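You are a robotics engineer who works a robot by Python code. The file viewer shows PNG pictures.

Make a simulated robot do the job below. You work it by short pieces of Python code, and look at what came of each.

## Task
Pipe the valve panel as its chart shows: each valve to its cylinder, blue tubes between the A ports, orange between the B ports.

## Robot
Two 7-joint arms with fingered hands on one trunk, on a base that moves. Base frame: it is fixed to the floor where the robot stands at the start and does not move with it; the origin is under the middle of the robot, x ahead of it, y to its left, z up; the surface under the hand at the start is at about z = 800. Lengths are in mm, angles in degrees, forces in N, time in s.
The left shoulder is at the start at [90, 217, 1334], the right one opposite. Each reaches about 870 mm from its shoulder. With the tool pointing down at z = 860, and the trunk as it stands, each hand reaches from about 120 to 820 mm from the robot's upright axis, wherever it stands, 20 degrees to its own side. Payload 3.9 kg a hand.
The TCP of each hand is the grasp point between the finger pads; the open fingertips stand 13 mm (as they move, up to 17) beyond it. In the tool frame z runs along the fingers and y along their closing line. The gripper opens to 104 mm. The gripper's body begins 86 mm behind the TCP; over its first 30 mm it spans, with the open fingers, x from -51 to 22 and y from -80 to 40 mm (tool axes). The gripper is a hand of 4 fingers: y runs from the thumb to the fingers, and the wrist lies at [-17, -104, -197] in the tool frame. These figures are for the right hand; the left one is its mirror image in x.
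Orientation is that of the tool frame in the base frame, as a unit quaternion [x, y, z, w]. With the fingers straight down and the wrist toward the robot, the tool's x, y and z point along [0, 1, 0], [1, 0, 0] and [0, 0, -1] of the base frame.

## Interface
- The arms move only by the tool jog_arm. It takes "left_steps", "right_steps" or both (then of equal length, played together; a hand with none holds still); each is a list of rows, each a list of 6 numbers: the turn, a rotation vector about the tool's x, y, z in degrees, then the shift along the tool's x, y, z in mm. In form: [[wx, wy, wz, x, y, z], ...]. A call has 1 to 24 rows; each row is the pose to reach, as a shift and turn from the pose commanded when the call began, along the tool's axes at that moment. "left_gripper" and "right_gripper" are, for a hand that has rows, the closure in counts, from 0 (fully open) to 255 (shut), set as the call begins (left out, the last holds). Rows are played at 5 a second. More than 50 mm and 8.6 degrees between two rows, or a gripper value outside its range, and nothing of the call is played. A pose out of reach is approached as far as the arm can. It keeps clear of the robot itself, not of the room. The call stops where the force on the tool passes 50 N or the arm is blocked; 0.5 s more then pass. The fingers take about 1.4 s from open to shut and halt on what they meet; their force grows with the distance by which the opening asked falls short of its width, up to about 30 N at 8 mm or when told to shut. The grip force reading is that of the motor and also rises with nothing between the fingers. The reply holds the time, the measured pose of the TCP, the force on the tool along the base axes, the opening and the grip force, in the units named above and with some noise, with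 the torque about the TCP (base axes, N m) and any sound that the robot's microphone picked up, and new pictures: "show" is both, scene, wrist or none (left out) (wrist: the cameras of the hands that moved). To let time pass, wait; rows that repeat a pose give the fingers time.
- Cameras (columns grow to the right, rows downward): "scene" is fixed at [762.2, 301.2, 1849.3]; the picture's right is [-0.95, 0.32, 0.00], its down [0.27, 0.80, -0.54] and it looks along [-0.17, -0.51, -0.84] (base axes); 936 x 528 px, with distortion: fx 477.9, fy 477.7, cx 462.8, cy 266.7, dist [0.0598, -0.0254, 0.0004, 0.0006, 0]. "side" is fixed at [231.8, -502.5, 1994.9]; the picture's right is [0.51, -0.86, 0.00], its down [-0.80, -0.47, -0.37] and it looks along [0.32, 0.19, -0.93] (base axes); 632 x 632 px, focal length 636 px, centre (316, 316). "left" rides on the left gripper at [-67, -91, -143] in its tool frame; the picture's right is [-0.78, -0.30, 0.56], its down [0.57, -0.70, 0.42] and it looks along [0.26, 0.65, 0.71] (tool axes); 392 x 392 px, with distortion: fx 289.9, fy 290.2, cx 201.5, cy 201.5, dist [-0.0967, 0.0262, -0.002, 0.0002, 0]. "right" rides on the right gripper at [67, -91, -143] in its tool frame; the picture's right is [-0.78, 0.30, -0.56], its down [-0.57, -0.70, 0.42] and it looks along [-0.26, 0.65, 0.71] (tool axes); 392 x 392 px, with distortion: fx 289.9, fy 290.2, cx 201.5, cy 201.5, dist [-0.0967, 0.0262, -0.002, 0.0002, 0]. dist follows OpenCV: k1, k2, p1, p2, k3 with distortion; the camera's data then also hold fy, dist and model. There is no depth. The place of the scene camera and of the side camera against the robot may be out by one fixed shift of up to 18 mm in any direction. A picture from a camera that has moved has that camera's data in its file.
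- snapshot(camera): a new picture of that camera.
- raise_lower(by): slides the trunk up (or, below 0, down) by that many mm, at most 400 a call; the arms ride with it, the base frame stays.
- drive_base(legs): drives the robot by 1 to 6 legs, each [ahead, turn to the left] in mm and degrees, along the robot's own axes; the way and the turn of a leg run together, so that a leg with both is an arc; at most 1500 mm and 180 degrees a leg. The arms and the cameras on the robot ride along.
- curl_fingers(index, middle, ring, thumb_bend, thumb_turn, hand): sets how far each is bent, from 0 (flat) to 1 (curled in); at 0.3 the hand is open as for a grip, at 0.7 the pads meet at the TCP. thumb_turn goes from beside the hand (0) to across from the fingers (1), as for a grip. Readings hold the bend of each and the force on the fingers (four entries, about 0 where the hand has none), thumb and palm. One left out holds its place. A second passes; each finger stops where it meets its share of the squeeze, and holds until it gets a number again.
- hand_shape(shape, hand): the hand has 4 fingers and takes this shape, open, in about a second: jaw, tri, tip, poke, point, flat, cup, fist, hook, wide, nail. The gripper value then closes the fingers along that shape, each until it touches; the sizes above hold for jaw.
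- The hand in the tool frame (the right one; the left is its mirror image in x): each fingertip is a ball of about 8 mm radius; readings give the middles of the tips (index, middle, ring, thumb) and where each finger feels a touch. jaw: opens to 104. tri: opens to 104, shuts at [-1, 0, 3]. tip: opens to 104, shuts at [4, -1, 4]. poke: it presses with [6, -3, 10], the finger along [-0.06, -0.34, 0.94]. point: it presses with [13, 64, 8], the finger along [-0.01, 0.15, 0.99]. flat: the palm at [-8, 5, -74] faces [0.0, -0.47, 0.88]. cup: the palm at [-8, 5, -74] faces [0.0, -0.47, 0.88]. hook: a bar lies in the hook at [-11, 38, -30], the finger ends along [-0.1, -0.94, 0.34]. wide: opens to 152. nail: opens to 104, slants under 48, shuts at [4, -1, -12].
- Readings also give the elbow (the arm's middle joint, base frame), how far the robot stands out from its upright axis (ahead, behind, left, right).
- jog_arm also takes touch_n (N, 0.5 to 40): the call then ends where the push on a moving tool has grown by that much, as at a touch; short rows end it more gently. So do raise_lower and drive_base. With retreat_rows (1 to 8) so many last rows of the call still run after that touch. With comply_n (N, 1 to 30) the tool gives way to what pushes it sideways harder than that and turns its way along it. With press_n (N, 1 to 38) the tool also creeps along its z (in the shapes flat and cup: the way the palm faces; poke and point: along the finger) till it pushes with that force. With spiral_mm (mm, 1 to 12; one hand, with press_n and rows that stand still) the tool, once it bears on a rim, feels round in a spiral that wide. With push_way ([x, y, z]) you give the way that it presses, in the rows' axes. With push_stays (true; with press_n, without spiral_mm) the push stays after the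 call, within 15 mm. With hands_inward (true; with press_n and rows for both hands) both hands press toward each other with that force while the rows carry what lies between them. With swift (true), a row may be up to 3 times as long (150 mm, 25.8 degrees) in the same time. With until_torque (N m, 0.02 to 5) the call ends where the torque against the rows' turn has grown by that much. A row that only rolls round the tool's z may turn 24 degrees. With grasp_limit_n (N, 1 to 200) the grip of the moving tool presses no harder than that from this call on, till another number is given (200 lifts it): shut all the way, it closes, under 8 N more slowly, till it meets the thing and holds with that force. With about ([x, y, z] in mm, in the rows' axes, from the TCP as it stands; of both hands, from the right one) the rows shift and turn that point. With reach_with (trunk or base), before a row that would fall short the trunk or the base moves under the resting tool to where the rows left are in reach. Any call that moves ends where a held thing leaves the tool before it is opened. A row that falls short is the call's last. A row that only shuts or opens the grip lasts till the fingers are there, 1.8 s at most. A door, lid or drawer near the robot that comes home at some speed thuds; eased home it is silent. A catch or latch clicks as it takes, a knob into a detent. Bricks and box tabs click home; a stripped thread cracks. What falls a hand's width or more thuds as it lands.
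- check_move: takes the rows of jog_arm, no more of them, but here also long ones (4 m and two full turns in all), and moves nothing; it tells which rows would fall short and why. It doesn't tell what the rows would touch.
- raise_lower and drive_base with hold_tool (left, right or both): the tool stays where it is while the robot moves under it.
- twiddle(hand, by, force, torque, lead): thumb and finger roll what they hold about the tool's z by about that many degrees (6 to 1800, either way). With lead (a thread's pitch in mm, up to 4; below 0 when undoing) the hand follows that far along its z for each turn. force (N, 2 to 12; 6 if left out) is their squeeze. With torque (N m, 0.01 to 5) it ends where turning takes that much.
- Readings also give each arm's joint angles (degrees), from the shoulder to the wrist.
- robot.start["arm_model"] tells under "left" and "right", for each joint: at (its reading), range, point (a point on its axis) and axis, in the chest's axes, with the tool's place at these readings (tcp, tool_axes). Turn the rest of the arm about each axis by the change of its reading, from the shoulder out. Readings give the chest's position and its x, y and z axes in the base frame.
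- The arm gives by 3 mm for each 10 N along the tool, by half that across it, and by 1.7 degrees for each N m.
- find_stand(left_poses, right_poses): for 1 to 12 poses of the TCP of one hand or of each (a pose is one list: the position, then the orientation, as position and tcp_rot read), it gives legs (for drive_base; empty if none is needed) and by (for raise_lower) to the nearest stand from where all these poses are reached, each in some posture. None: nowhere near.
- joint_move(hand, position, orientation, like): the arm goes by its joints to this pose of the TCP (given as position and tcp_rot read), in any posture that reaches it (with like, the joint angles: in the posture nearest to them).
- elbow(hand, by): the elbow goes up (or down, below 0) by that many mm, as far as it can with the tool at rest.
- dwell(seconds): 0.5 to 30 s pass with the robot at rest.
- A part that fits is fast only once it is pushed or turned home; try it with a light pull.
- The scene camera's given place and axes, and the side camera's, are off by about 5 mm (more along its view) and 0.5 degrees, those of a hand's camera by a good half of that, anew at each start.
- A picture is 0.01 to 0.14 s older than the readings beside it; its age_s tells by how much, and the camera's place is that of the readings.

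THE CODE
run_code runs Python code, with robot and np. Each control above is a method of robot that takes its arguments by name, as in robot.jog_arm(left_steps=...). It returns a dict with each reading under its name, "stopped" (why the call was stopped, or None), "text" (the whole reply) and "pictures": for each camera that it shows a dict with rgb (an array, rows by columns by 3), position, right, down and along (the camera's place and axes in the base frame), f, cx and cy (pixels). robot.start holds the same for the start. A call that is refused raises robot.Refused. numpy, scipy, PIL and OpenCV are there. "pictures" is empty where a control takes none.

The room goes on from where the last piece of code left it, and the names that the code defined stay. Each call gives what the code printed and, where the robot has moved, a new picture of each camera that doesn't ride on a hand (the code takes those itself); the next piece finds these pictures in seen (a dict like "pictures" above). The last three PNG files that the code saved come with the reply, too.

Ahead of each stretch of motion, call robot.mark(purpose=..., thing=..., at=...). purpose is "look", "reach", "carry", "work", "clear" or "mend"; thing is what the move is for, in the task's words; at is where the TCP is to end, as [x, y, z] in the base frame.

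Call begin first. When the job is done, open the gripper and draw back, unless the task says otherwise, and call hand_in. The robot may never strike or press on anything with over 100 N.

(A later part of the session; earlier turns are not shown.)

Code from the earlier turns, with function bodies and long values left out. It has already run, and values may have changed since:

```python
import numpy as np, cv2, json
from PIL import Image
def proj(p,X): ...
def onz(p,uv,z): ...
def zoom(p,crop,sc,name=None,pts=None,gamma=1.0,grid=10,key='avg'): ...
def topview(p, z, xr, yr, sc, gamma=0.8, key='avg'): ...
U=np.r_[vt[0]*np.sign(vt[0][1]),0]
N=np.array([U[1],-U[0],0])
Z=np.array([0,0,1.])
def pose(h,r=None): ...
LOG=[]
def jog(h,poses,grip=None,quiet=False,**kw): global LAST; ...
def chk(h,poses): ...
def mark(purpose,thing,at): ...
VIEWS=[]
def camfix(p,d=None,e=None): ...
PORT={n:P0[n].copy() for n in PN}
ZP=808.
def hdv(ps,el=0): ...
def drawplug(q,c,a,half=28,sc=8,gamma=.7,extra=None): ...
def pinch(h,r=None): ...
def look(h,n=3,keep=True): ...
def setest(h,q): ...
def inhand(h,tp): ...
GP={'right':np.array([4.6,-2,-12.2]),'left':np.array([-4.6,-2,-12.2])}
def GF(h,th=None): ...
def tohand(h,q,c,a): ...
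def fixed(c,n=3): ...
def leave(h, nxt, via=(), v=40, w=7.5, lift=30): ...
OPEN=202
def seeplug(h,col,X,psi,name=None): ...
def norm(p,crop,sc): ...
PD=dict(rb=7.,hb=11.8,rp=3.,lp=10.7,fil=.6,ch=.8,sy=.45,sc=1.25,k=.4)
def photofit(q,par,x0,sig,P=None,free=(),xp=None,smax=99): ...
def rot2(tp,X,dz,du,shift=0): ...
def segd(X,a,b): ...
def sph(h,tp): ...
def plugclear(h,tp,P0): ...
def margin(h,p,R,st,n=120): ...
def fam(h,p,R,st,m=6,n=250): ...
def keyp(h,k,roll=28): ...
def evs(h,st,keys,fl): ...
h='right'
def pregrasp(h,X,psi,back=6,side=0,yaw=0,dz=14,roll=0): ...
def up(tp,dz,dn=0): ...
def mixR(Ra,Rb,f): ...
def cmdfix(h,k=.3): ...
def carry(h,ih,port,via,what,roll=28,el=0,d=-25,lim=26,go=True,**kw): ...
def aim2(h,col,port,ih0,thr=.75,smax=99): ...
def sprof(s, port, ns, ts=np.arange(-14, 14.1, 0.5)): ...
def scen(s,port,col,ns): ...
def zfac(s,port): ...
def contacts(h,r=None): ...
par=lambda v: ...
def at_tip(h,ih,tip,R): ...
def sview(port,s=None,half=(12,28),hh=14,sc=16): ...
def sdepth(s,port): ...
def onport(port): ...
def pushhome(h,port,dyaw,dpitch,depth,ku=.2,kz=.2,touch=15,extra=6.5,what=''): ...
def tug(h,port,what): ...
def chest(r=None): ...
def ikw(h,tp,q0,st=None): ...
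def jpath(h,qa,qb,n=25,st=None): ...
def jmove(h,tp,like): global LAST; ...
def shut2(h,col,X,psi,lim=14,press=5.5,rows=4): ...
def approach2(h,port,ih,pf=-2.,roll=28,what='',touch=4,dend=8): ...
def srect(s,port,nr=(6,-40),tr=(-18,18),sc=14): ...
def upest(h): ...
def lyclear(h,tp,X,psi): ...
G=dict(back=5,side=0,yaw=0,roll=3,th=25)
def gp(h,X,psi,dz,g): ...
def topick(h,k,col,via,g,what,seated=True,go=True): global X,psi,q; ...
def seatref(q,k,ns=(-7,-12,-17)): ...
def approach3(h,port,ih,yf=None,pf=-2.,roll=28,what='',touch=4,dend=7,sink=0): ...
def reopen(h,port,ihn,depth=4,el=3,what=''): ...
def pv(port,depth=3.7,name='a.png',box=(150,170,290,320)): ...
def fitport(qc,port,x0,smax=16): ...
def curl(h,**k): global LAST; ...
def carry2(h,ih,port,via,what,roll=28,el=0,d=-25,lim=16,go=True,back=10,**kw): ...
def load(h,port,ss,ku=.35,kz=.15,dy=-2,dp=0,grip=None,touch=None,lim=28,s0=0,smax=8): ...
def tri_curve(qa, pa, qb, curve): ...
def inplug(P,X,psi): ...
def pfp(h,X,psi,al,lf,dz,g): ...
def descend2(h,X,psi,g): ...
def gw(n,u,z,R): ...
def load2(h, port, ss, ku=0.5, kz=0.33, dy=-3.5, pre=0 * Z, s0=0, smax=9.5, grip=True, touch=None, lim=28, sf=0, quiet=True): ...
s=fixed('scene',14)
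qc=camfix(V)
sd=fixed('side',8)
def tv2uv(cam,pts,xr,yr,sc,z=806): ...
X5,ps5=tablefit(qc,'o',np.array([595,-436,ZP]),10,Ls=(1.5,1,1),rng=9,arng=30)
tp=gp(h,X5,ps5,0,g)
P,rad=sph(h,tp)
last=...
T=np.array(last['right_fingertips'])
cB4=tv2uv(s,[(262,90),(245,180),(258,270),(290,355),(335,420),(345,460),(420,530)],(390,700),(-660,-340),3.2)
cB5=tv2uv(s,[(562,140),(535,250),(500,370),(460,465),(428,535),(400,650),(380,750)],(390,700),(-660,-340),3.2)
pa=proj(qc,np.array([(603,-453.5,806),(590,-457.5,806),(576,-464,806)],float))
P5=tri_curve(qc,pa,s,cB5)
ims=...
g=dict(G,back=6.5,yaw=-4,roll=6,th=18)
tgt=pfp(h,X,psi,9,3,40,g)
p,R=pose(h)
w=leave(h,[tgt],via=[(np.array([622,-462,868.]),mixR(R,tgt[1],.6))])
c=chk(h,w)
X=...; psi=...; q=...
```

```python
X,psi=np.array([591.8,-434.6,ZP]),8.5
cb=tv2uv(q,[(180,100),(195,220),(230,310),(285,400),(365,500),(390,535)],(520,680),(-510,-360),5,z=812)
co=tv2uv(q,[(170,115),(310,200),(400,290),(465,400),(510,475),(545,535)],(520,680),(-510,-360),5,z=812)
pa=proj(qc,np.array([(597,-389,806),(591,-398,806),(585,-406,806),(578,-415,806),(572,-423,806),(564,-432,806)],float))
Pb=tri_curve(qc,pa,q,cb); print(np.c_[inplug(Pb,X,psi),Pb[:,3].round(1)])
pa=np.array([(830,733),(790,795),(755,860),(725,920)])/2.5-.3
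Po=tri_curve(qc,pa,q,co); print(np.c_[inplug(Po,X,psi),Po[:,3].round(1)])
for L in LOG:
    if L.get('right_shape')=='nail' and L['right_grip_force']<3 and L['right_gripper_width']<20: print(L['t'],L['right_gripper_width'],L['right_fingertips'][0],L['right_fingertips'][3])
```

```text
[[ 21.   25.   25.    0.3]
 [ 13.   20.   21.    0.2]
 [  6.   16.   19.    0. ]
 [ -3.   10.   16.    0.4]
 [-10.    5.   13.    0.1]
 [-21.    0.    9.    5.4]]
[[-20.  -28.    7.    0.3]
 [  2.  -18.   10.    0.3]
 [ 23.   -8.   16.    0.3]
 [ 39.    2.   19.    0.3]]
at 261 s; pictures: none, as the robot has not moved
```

```python
mark('reach','free end of the orange tube of V5 B',gp(h,X,psi,0,g)[0])
r=jog(h,[pfp(h,X,psi,11,2.2,dz,g) for dz in (38,34,28,22,17,14.5)],grip=250,grasp_limit_n=16,touch_n=3)
V=look(h,2,keep=False); q1=camfix(V); i1=norm(V,(130,190,270,330),5)
if r['stopped'] is None:
    r=jog(h,[pfp(h,X,psi,al,lf,dz,g) for al,lf,dz in ((11,2,14.5),(11,1,13),(10,0,9.5),(7,0,7))],grip=OPEN,touch_n=3)
V=look(h,2,keep=False); q2=camfix(V); i2=norm(V,(130,190,270,330),5)
print(r.get(h+'_touch'))
Image.fromarray(np.hstack([i1,i2])).save('a.png')
```

```text
t=263.7 stop=None right pos=[ 601.  -430.8  810.5] pan=[ -98.  -151.6  810.5] F=[0.8, 0.3, 0.3] T=[-0.01, 0.0, 0.03] w=1.4 gf=0.0 ff=[0.0, 0.0, 0.1, 0.0, 0.1, 0.0]
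   tips [7.4, 8.1, -10.5] [-0.8, -10.6, -14.1] q [79.8, 58.4, -122.3, 65.9, -101.9, 50.7, -36.9] chest z 1248.0
   extra {"right joints allow a turn about the tool's z of": [70.0, -60.0]}
t=265.1 stop=None right pos=[ 596.3 -432.1  803.1] pan=[-102.5 -153.6  803.1] F=[0.5, 0.2, 2.4] T=[-0.04, 0.01, -0.01] w=25.6 gf=0.2 ff=[0.0, 0.0, 0.0, 0.0, 0.1, 0.0]
   tips [9.2, 19.4, -11.8] [1.4, -20.2, -13.8] q [79.0, 58.2, -122.4, 65.8, -102.4, 50.0, -36.3] chest z 1248.0
   extra {"right joints allow a turn about the tool's z of": [70.0, -60.0]}
None
at 265 s; pictures: scene, side, a.png
```

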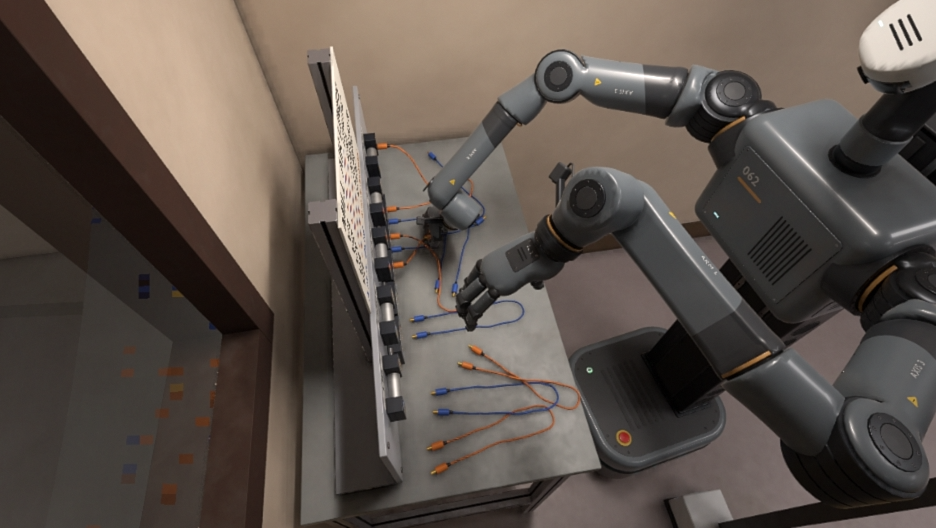

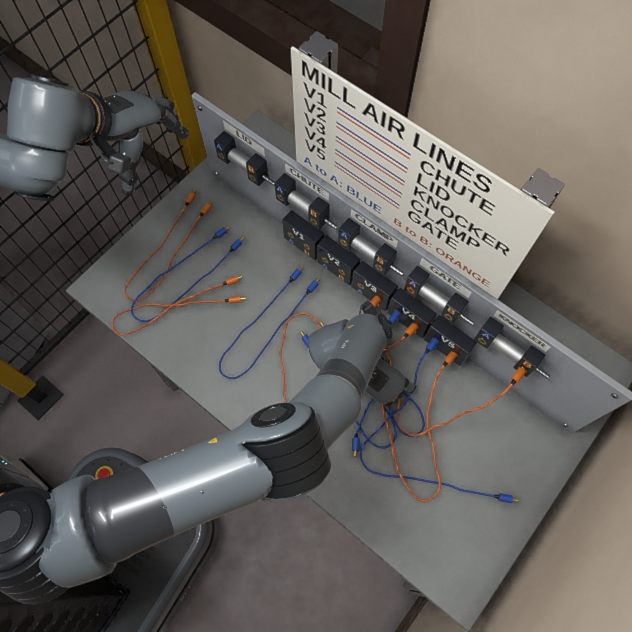

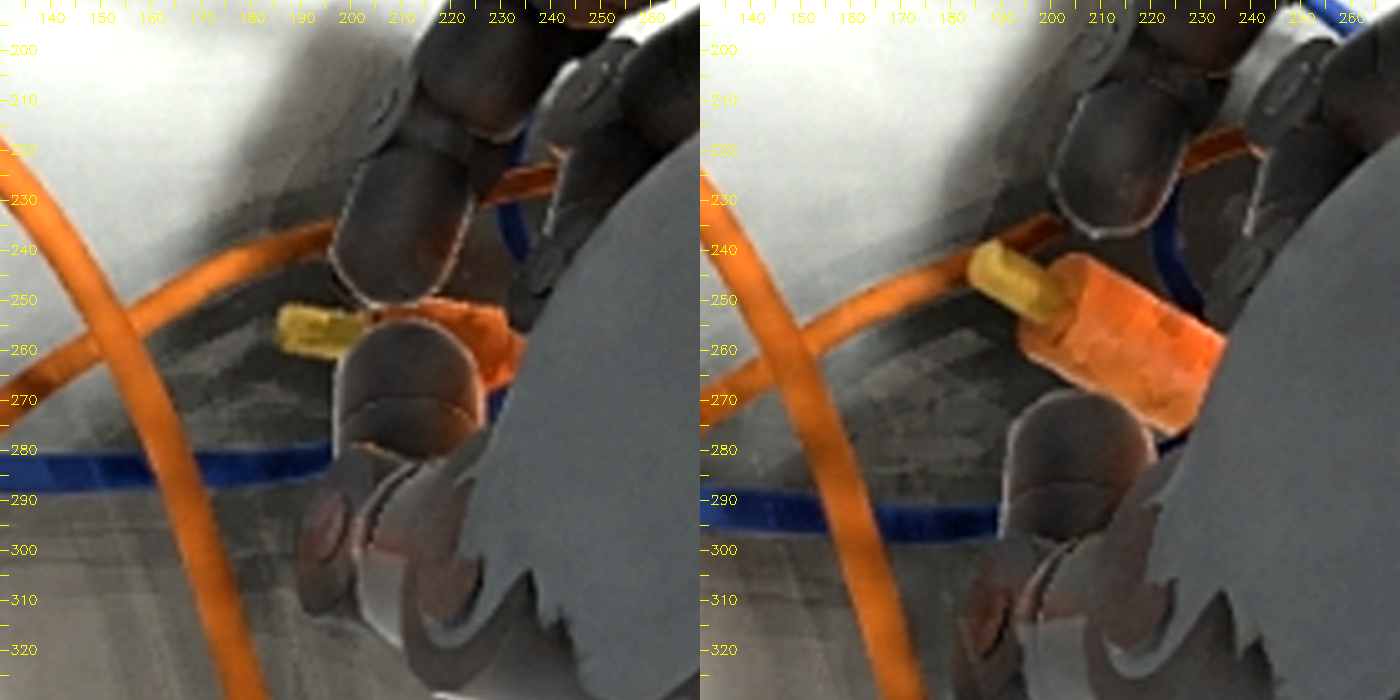

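```python
V=look(h,4,keep=False); q2=camfix(V); q2['tp']=V['tcp']; setest(h,q2)
def free5(x): return np.array([x[0],x[1],x[2]]),hdv(x[3],x[4])
best=None
for z0,pt in ((ZP,0),(ZP+3,10),(ZP+6,20)):
    c0=onz(q2,np.array([[215,258.5]]),z0)[0]
    x,pf,P,rms=photofit(q2,free5,[c0[0],c0[1],z0,-20,pt],[5,5,5,30,30])
    print(x.round(1),round(rms,2))
    if best is None or rms<best[0]: best=(rms,x)
x=best[1]; c,a=free5(x); print('in hand',tohand(h,q2,c,a).round(1))
s=fixed('scene',8); sd=fixed('side',6)
Image.fromarray(np.hstack([drawplug(q2,c,a,half=45,sc=7,gamma=.5),cv2.resize(norm(V,(0,0,392,392),2),(630,630))])).save('a.png')
Image.fromarray(np.hstack([topview(s,806,(400,690),(-620,-360),3),topview(sd,806,(400,690),(-620,-360),3)])).save('b.png')
print(r['text'])
```

```text
[ 593.4 -430.5  813.7  -11.9    4.3] 3.1
[ 590.3 -447.3  783.2   -7.9   18.5] 4.4
[ 590.7 -447.   784.6   -6.4   18.9] 3.98
in hand [ -4.    2.1  -2.9 -16.   12.7]
t: 265.1
left_position: [587.6, -4.7, 1217.6]
left_tcp_rot: [0.706, 0.708, 0.001, -0.001]
left_ft_force: [0.0, 0.5, 0.5]
left_wrist_torque: [-0.01, 0.03, -0.01]
left_gripper_width: 103.6
left_grip_force: 0.1
left_shape: jaw
left_bend: [0.3, 0.3, 0.3, 0.3, 0.98]
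left_finger forces: [0.0, 0.1, 0.1, 0.1, 0.0, 0.0]
left_fingertips: [[-12.6, 59.3, 3.6], [11.6, 59.9, 4.4], [34.8, 60.1, 0.6], [0.3, -60.2, 1.1]]
left_joint angles: [93.1, 48.0, -65.8, 107.9, 67.7, -89.8, 78.8]
left_elbow: [353.5, 331.3, 1329.4]
right_position: [596.3, -432.1, 803.1]
right_tcp_rot: [0.985, -0.077, 0.146, -0.059]
right_ft_force: [0.5, 0.2, 2.4]
right_wrist_torque: [-0.04, 0.01, -0.01]
right_gripper_width: 25.6
right_grip_force: 0.2
right_shape: nail
right_bend: [0.72, 0.93, 0.95, 0.5, 1.0]
right_finger forces: [0.0, 0.0, 0.0, 0.0, 0.1, 0.0]
right_fingertips: [[9.2, 19.4, -11.8], [-10.6, -3.9, -45.5], [-29.3, -6.8, -53.3], [1.4, -20.2, -13.8]]
right_joint angles: [79.0, 58.2, -122.4, 65.8, -102.4, 50.0, -36.3]
right_elbow: [318.1, -396.9, 1257.1]
right joints allow a turn about the tool's z of: [70.0, -60.0]
trunk travel left (down, up): [-699.0, 241.0]
robot x, y, heading: [2.9, 2.1, -0.0]
stands out: [664.0, 235.0, 388.0, 499.0]
chest position: [-0.1, -0.1, 1248.0]
chest axes: [[1.0, 0.0002, -0.0002], [-0.0002, 1.0, -0.0001], [0.0002, 0.0001, 1.0]]
at 265 s; pictures: a.png, b.png
```

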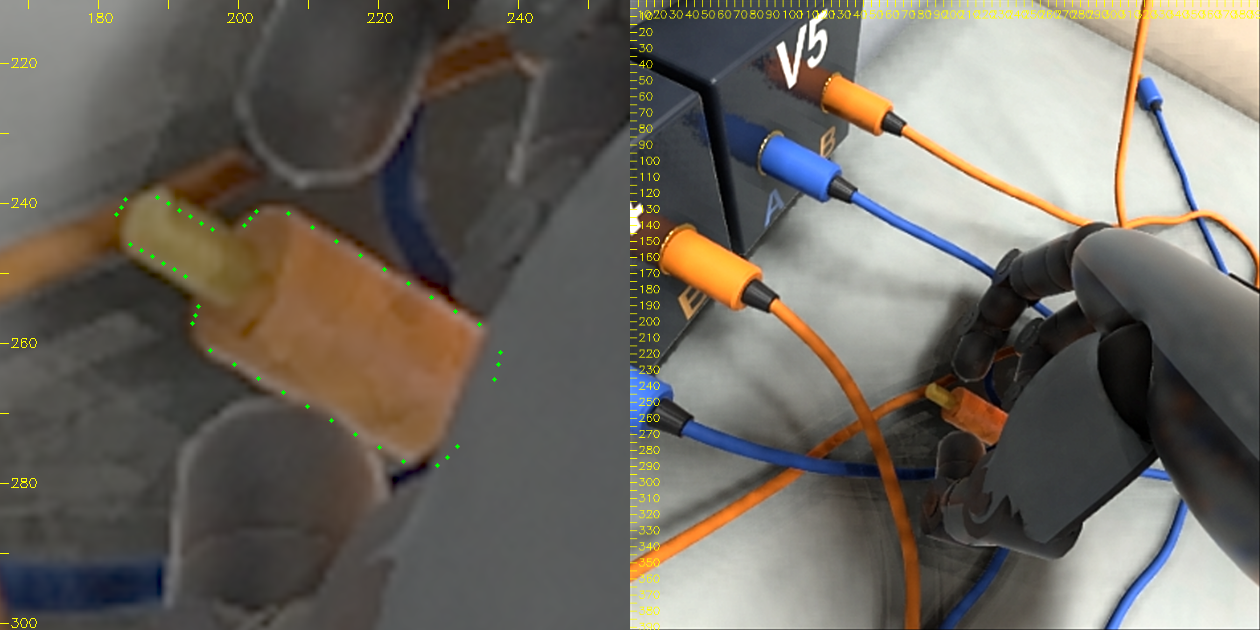

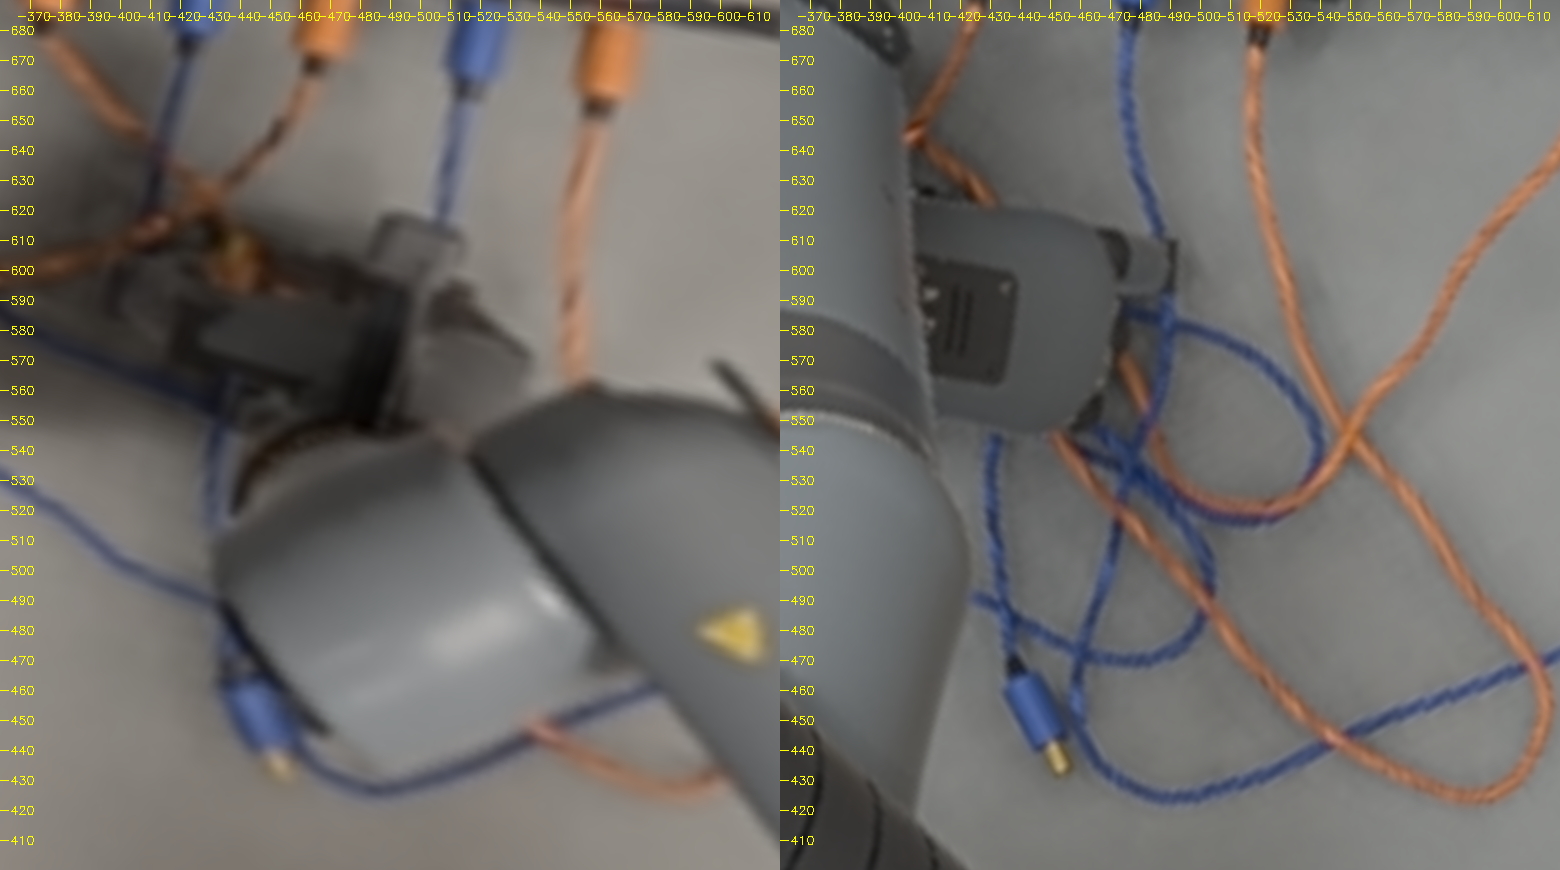

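```python
r=jog(h,[pfp(h,X,psi,al,lf,dz,g) for al,lf,dz in ((4,1,7.5),(0,2,7.5),(-4.5,2.5,7.5))],touch_n=3)
def see3(h,x0,sig=(5,5,3,30,30),smax=99):
    V=look(h,3,keep=False); q2=camfix(V); q2['tp']=V['tcp']; setest(h,q2); best=None
    for z0,pt in ((ZP,0),(ZP+2,10),(ZP+3.5,20)):
        x,pf,P,rms=photofit(q2,free5,[x0[0],x0[1],z0,x0[3],pt],sig,smax=smax); print('  ',x.round(1),round(rms,2))
        if best is None or rms<best[0]: best=(rms,x)
    x=best[1]; c,a=free5(x); print('   in hand',tohand(h,q2,c,a).round(1))
    Image.fromarray(np.hstack([drawplug(q2,c,a,half=45,sc=7,gamma=.5),cv2.resize(norm(V,(100,150,300,350),3),(630,630))])).save('a.png'); return x,q2
x,q2=see3(h,[592,-432.5,0,-3,0],sig=(5,5,1,30,30))
```

```text
t=266.2 stop=None right pos=[ 586.4 -434.5  803.5] pan=[-111.9 -157.5  803.5] F=[1.4, 0.8, 0.5] T=[0.02, -0.01, -0.03] w=21.4 gf=0.0 ff=[0.0, 0.1, 0.0, 0.0, 0.1, 0.0]
   tips [8.1, 17.4, -11.3] [0.1, -18.7, -13.0] q [79.8, 59.8, -123.2, 68.8, -103.8, 50.0, -34.4] chest z 1248.0
   extra {"right joints allow a turn about the tool's z of": [80.0, -60.0]}
   [ 594.3 -431.6  807.7   -1.9   13.7] 4.76
   [ 593.4 -430.   808.5  -14.4    7.1] 5.77
   [ 590.8 -432.4  811.5  -11.1   17.6] 3.82
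   in hand [  3.1   1.4  -5.5 -14.2  25.8]
at 266 s; pictures: scene, side, a.png
```

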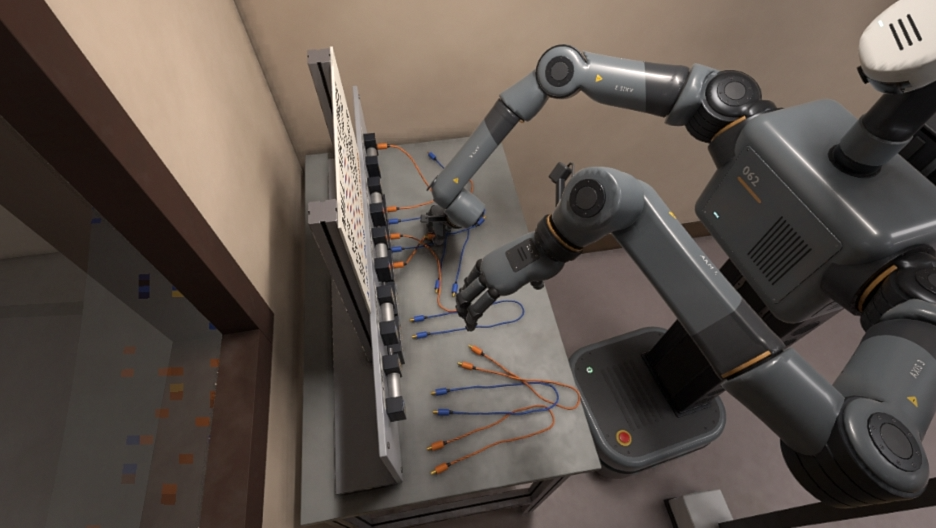

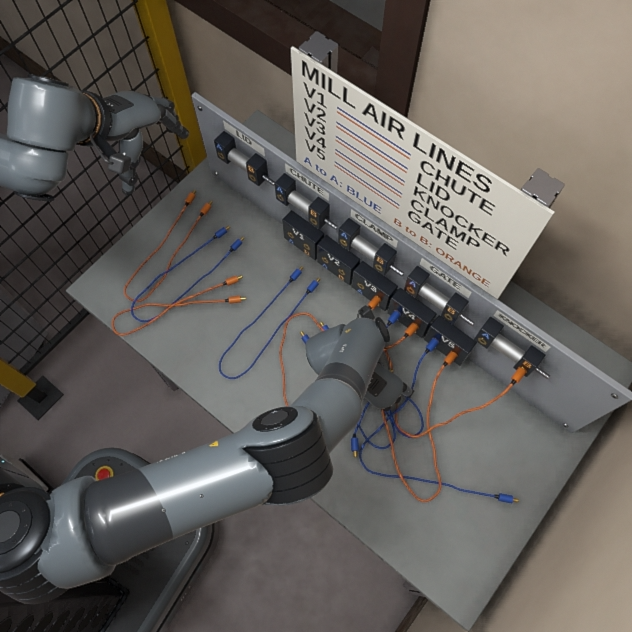

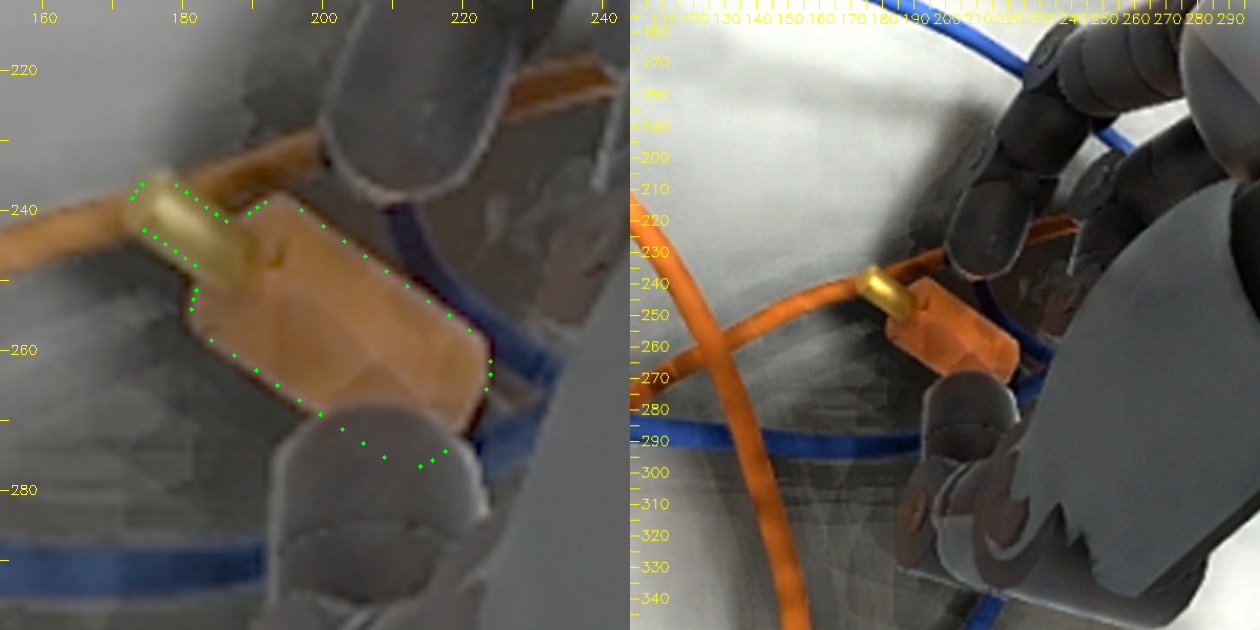

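```python
def tilted(x): 
    pt=np.radians(x[3]); return np.array([x[0],x[1],ZP-7.2+7*np.cos(pt)+11.3*np.sin(pt)+x[4]]),hdv(x[2],x[3])
for pt in (15,25,35):
    x,pf,P,rms=photofit(q2,tilted,[590.5,-432.3,-8,pt,0],[5,5,30,30,.5],free=[k for k in PD if k in ('ka','kd')]); print(x[:5].round(1),round(rms,2))
print(PD)
v=q2['position']-np.array([591,-432,812]); v/=np.linalg.norm(v); print(v.round(2))
for hd,pt in ((-11,17.6),(-8,23),(-5,28),(-2,33)):
    a=hdv(hd,pt); uv=proj(q2,np.array([[591,-432,812.],np.array([591,-432,812.])+20*a])); d=uv[1]-uv[0]; print(hd,pt,np.degrees(np.arcsin(a@v)).round(),np.degrees(np.arctan2(-d[1],-d[0])).round(1),np.linalg.norm(d).round(1))
s=fixed('scene',10); u0=proj(s,[591,-432,812])[0]
i1=norm(q2,(165,225,245,295),9); i2=zoom(s,(int(u0[0])-14,int(u0[1])-12,int(u0[0])+14,int(u0[1])+12),24,gamma=.5)
Image.fromarray(i1).save('a.png'); Image.fromarray(i2).save('b.png')
for pt in (17.6,28): print(proj(s,np.array([591,-432,812.])+22.5*hdv(-8,pt)))
qv=camfix(VIEWS[48]); 
Image.fromarray(zoom(qv,(0,0,200,130),6,gamma=.6,pts=proj(qv,np.array([PORT[k]+du*U+dz*Z for k in('GA','GB') for du in(-15,0,15) for dz in(-25,-20,0)])))).save('c.png')
```

```text
[ 590.8 -432.5  -11.2   17.6    0. ] 3.58
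[ 590.9 -432.4  -11.2   18.     0. ] 3.31
[ 591.4 -432.9  -20.6   26.6   -5.4] 4.1
{'rb': 7.0, 'hb': 11.8, 'rp': 3.0, 'lp': 10.7, 'fil': 0.6, 'ch': 0.8, 'sy': 0.45, 'sc': 1.25, 'k': 0.4}
[0.19 0.36 0.91]
-11 17.6 23.0 34.8 31.4
-8 23 29.0 34.6 30.1
-5 28 35.0 34.3 28.6
-2 33 40.0 34.4 26.8
[[423.85268154 235.72858194]]
[[424.34851007 234.80292467]]
at 266 s; pictures: a.png, b.png, c.png
```

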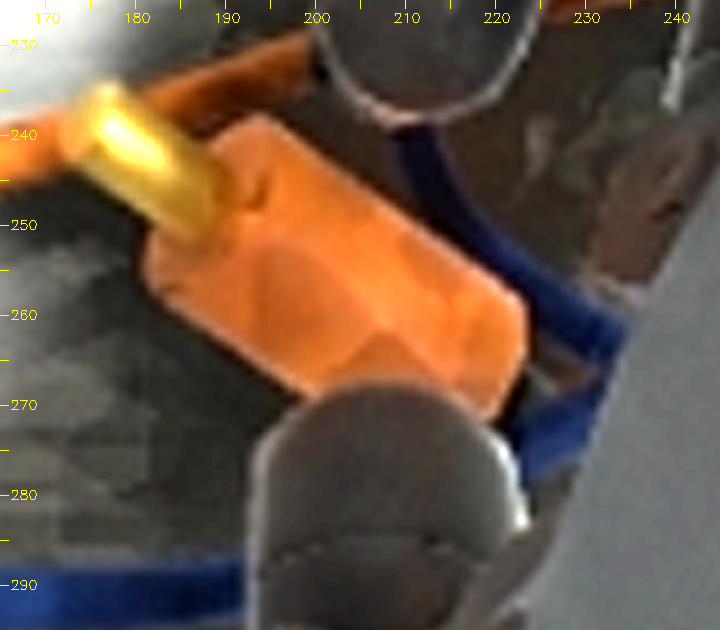

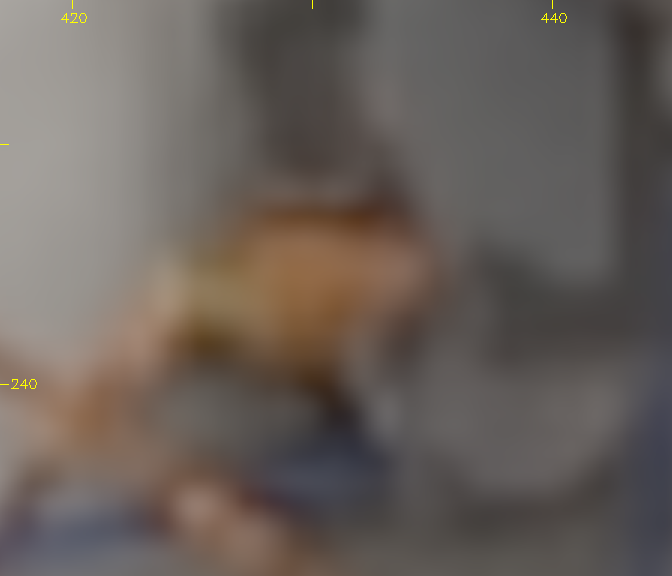

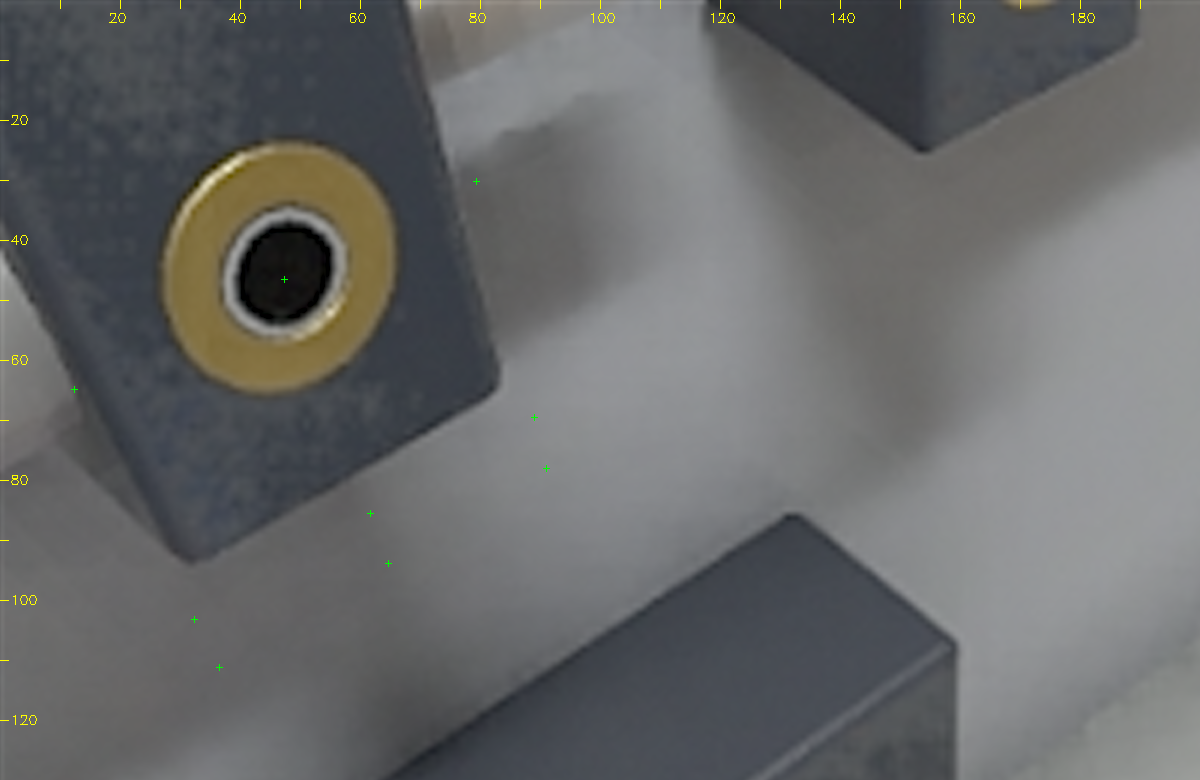

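```python
X,psi=np.array([590.9,-432.4,ZP]),-11.2
g=dict(G,back=5.2,yaw=-2,roll=4,th=20)
p,R=pose(h); t1=gp(h,X,psi,6,g)
mark('reach','free end of the orange tube of V5 B',gp(h,X,psi,1.5,g)[0])
w=[(p+f*(t1[0]-p),mixR(R,t1[1],f)) for f in (.35,.7,1)]+[gp(h,X,psi,dz,g) for dz in (4.5,3,1.5,0,-1.5)]
r=jog(h,w,touch_n=3.5); print('pinch height',(pinch(h)[2]-ZP).round(1),r.get(h+'_touch'))
x,q2=see3(h,[590.9,-432.4,0,-11,0],sig=(5,5,1,30,30))
```

```text
t=268.0 stop=stopped in row 6 (right hand): the force on the tool changed by as much as was asked; the commanded pose now lies on the row's line, as far along as the tool got right pos=[ 584.5 -431.1  801.6] pan=[-114.3 -154.4  801.6] F=[1.3, 0.3, 3.0] T=[-0.04, -0.01, 0.0] w=21.9 gf=0.1 ff=[0.1, 0.1, 0.1, 0.1, 0.0, 0.1]
   tips [8.7, 17.7, -12.1] [-0.1, -20.2, -13.8] q [78.0, 53.9, -121.3, 62.6, -99.5, 60.3, -21.2] chest z 1248.8
   extra {"right joints allow a turn about the tool's z of": [360.0, -70.0], 'stopped in row 6 (right hand)': "the force on the tool changed by as much as was asked; the commanded pose now lies on the row's line, as far along as the tool got"}
pinch height 6.4 None
   [ 593.3 -436.   809.    14.7   10. ] 6.14
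   [ 590.7 -433.5  807.7  -20.9   -2.2] 6.3
   [ 590.2 -430.5  815.9  -10.    17.7] 5.68
   in hand [ 4.8  1.2  1.6  4.5 22.5]
at 268 s; pictures: scene, side, a.png
```

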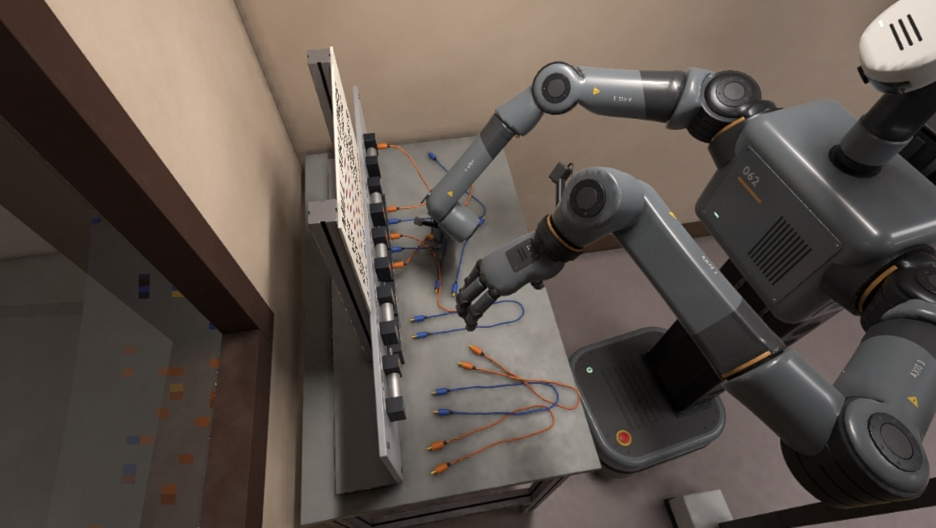

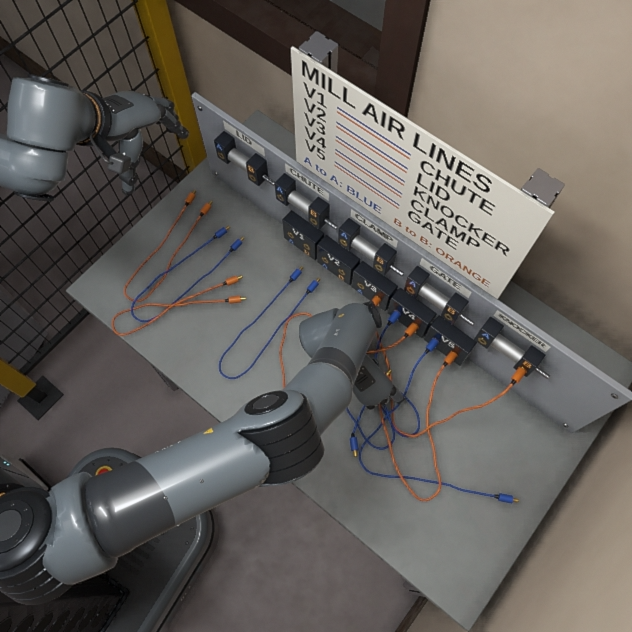

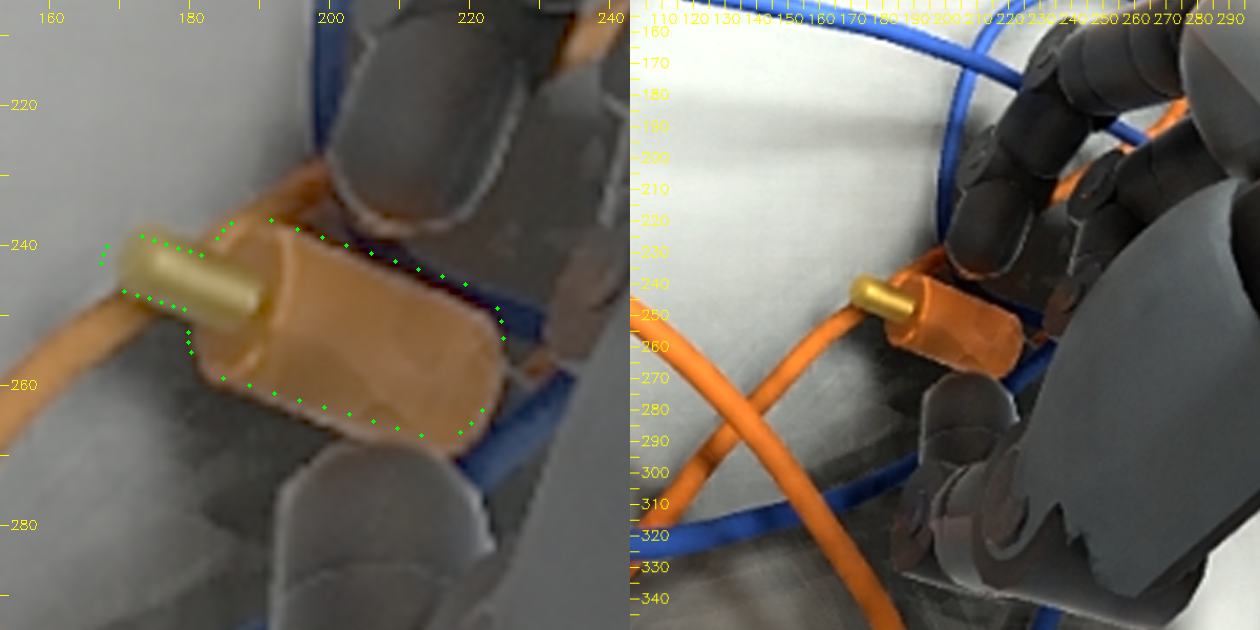

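```python
p,R=pose(h); dn=(R.T@(-Z)).round(3).tolist()
r=jog(h,[(p,R)]*5,grip=255,grasp_limit_n=16,press_n=7,push_way=dn)
print('pinch height',(pinch(h)[2]-ZP).round(1),contacts(h))
V=look(h,3,keep=False); q2=camfix(V); q2['tp']=V['tcp']; setest(h,q2)
for i0 in ([5,2,-3,4,25],[5,2,-3,8,32],[5,2,-3,0,15]):
    x,pf,P,rms=photofit(q2,inhand(h,q2['tp']),i0,[5,5,.5,30,30]); print(x.round(1),round(rms,2))
c,a=inhand(h,q2['tp'])(x)
Image.fromarray(np.hstack([drawplug(q2,c,a,half=45,sc=7,gamma=.5),cv2.resize(norm(V,(100,150,300,350),3),(630,630))])).save('a.png')
```

```text
t=270.5 stop=None right pos=[ 584.2 -432.5  800.3] pan=[-114.4 -155.8  800.3] F=[0.5, -0.5, 6.4] T=[-0.06, 0.01, -0.03] w=6.8 gf=15.8 ff=[13.1, 0.0, 0.0, 0.0, 13.7, 0.0]
   tips [8.4, 7.8, -12.3] [-0.3, -13.7, -13.8] q [77.7, 53.8, -121.3, 62.3, -99.5, 60.1, -21.3] chest z 1248.8
   extra {'left_mean force': [-0.12, 0.08, -0.09], 'right_mean force': [0.15, -0.84, 6.61], 'right_touch': [[3.7, 3.2, -7.3], None, None, [1.9, -9.2, -8.8]], "right joints allow a turn about the tool's z of": [360.0, -70.0]}
pinch height 5.1 [array([ 0.2, -5. , -5.1]), array([ 0.5,  7.5, -3.8])]
[ 2.4  2.5 -3.   4.9 21.2] 3.91
[ 2.4  2.5 -2.9  4.7 20.9] 3.64
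[ 2.4  2.5 -3.   5.  21.4] 4.24
at 271 s; pictures: scene, side, a.png
```

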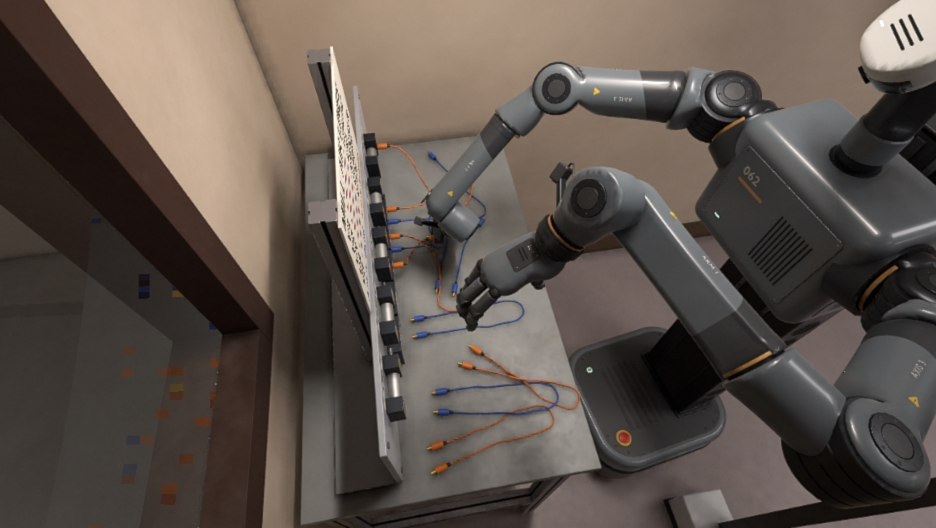

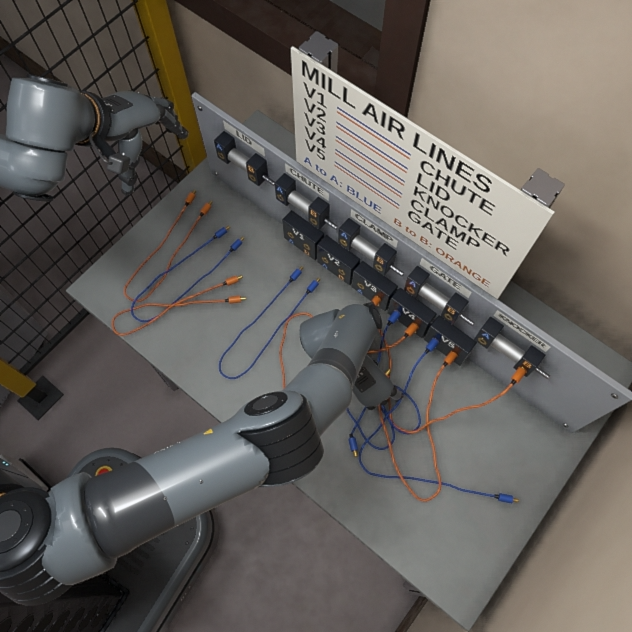

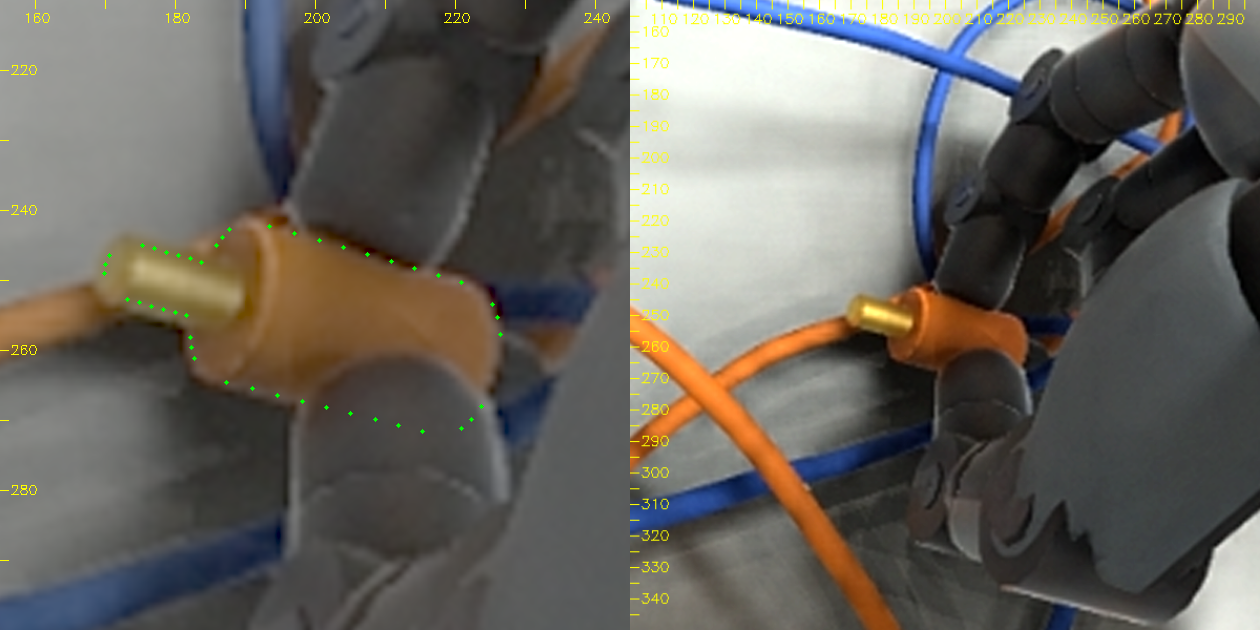

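```python
ih=x.copy(); p,R=pose(h); cmdfix(h)
port='GB'
mark('carry','orange tube of V5 B to GATE port B',PORT['GB']-45*N-20*Z)
r=jog(h,[(p+dz*Z+dy*U,R) for dz,dy in ((3,0),(9,0),(18,-1),(30,-3),(44,-7),(55,-12))],grip=255,grasp_limit_n=16)
print(contacts(h))
def seehand(h,i0,sig=(5,5,.05,30,30),smax=99,name='a.png'):
    V=look(h,3,keep=False); q2=camfix(V); q2['tp']=V['tcp']; setest(h,q2)
    x,pf,P,rms=photofit(q2,inhand(h,q2['tp']),i0,sig,smax=smax); c,a=inhand(h,q2['tp'])(x); print('  in hand',x.round(2),round(rms,2),'axis',np.degrees(np.arcsin([a@U,a@Z])).round(1))
    Image.fromarray(np.hstack([drawplug(q2,c,a,half=45,sc=7,gamma=.5),cv2.resize(norm(V,(0,0,392,392),2),(630,630))])).save(name); return x,q2
x,q2=seehand(h,ih)
```

```text
t=272.7 stop=None right pos=[ 583.6 -443.1  852.5] pan=[-113.4 -166.4  852.5] F=[0.1, 0.3, -0.3] T=[0.02, 0.01, 0.01] w=4.5 gf=16.0 ff=[15.4, 0.1, 0.0, 0.0, 14.5, 0.0]
   tips [8.3, 7.9, -10.2] [-1.6, -12.8, -12.6] q [84.0, 61.3, -121.6, 70.3, -100.0, 63.4, -23.1] chest z 1248.8
   extra {'right_touch': [[4.4, 4.0, -6.2], None, None, [2.6, -7.0, -7.3]], "right joints allow a turn about the tool's z of": [360.0, -70.0]}
[array([ 1.1, -6. , -5.9]), array([ 1.3,  5.2, -5. ])]
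  in hand [ 2.87  2.37 -2.96  5.51 21.31] 4.16 axis [-0.2 16.7]
at 273 s; pictures: scene, side, a.png
```

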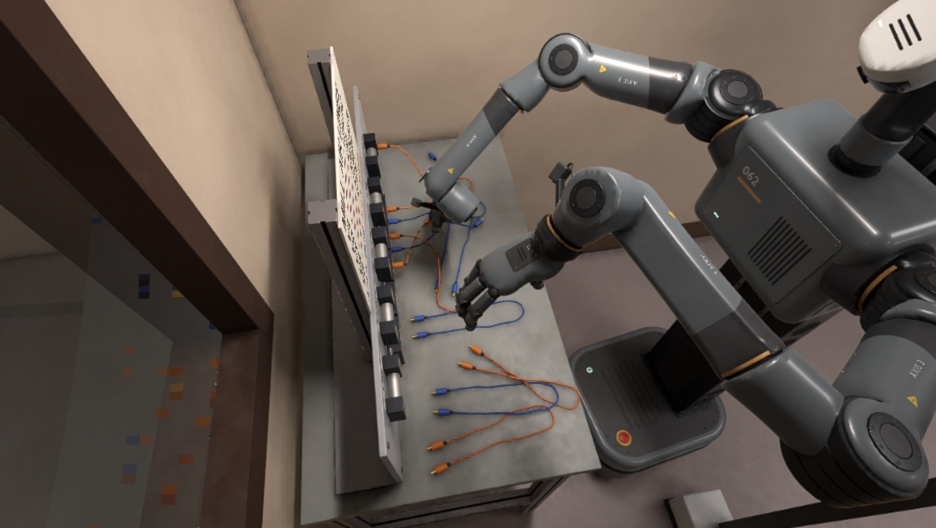

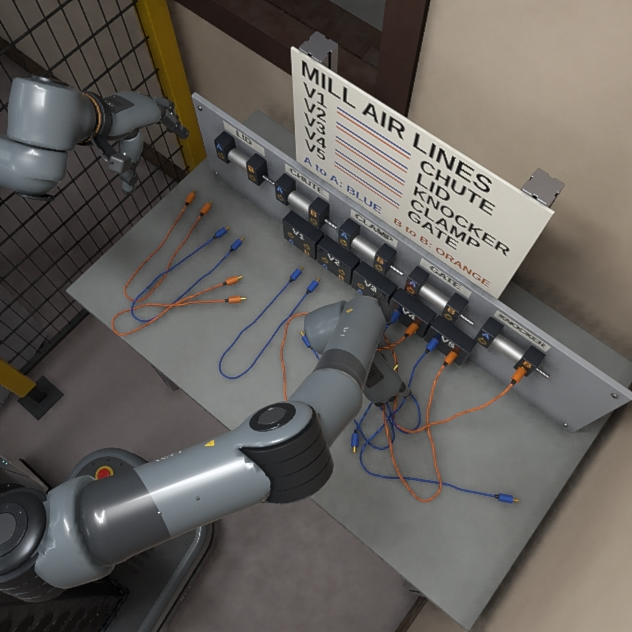

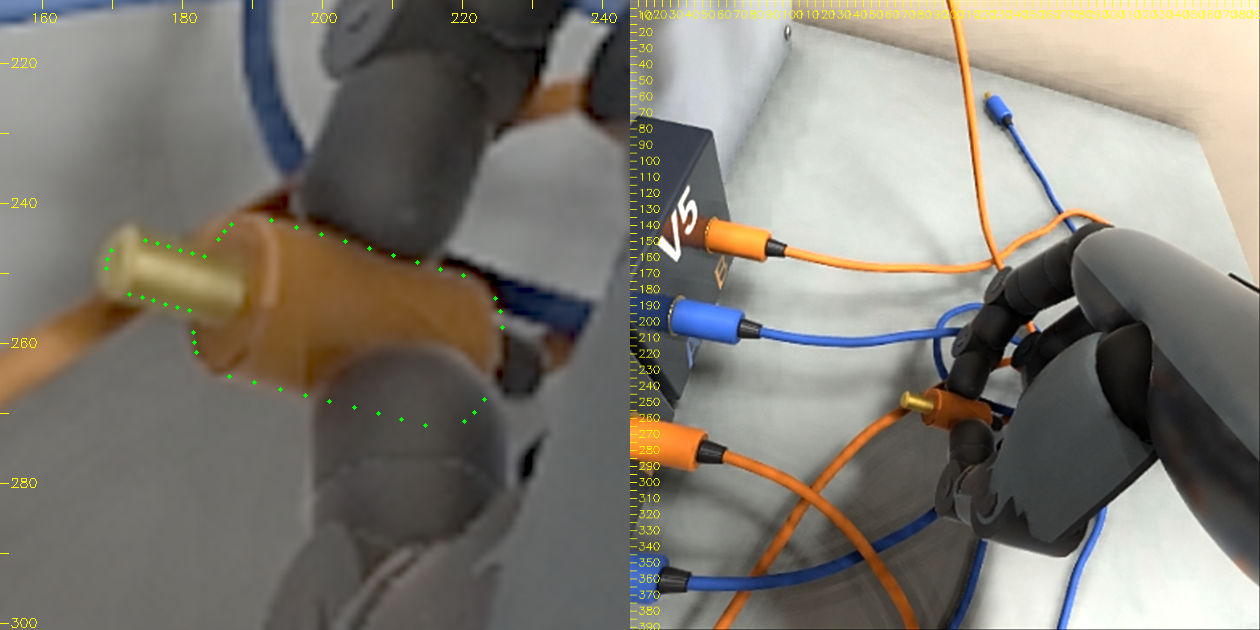

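```python
s=fixed('scene',10); sd=fixed('side',8); g_=pinch(h)
u0=proj(s,g_)[0]; u1=proj(sd,g_)[0]
i1=zoom(s,(int(u0[0])-45,int(u0[1])-35,int(u0[0])+45,int(u0[1])+45),9,gamma=.6,pts=proj(s,[g_]))
i2=zoom(sd,(int(u1[0])-45,int(u1[1])-75,int(u1[0])+75,int(u1[1])+45),6,gamma=.6,pts=proj(sd,[g_]))
Image.fromarray(np.hstack([i1,i2])).save('a.png')
Image.fromarray(norm(q2,(60,150,300,392),4)).save('b.png')
```

```text
at 273 s; pictures: a.png, b.png
```

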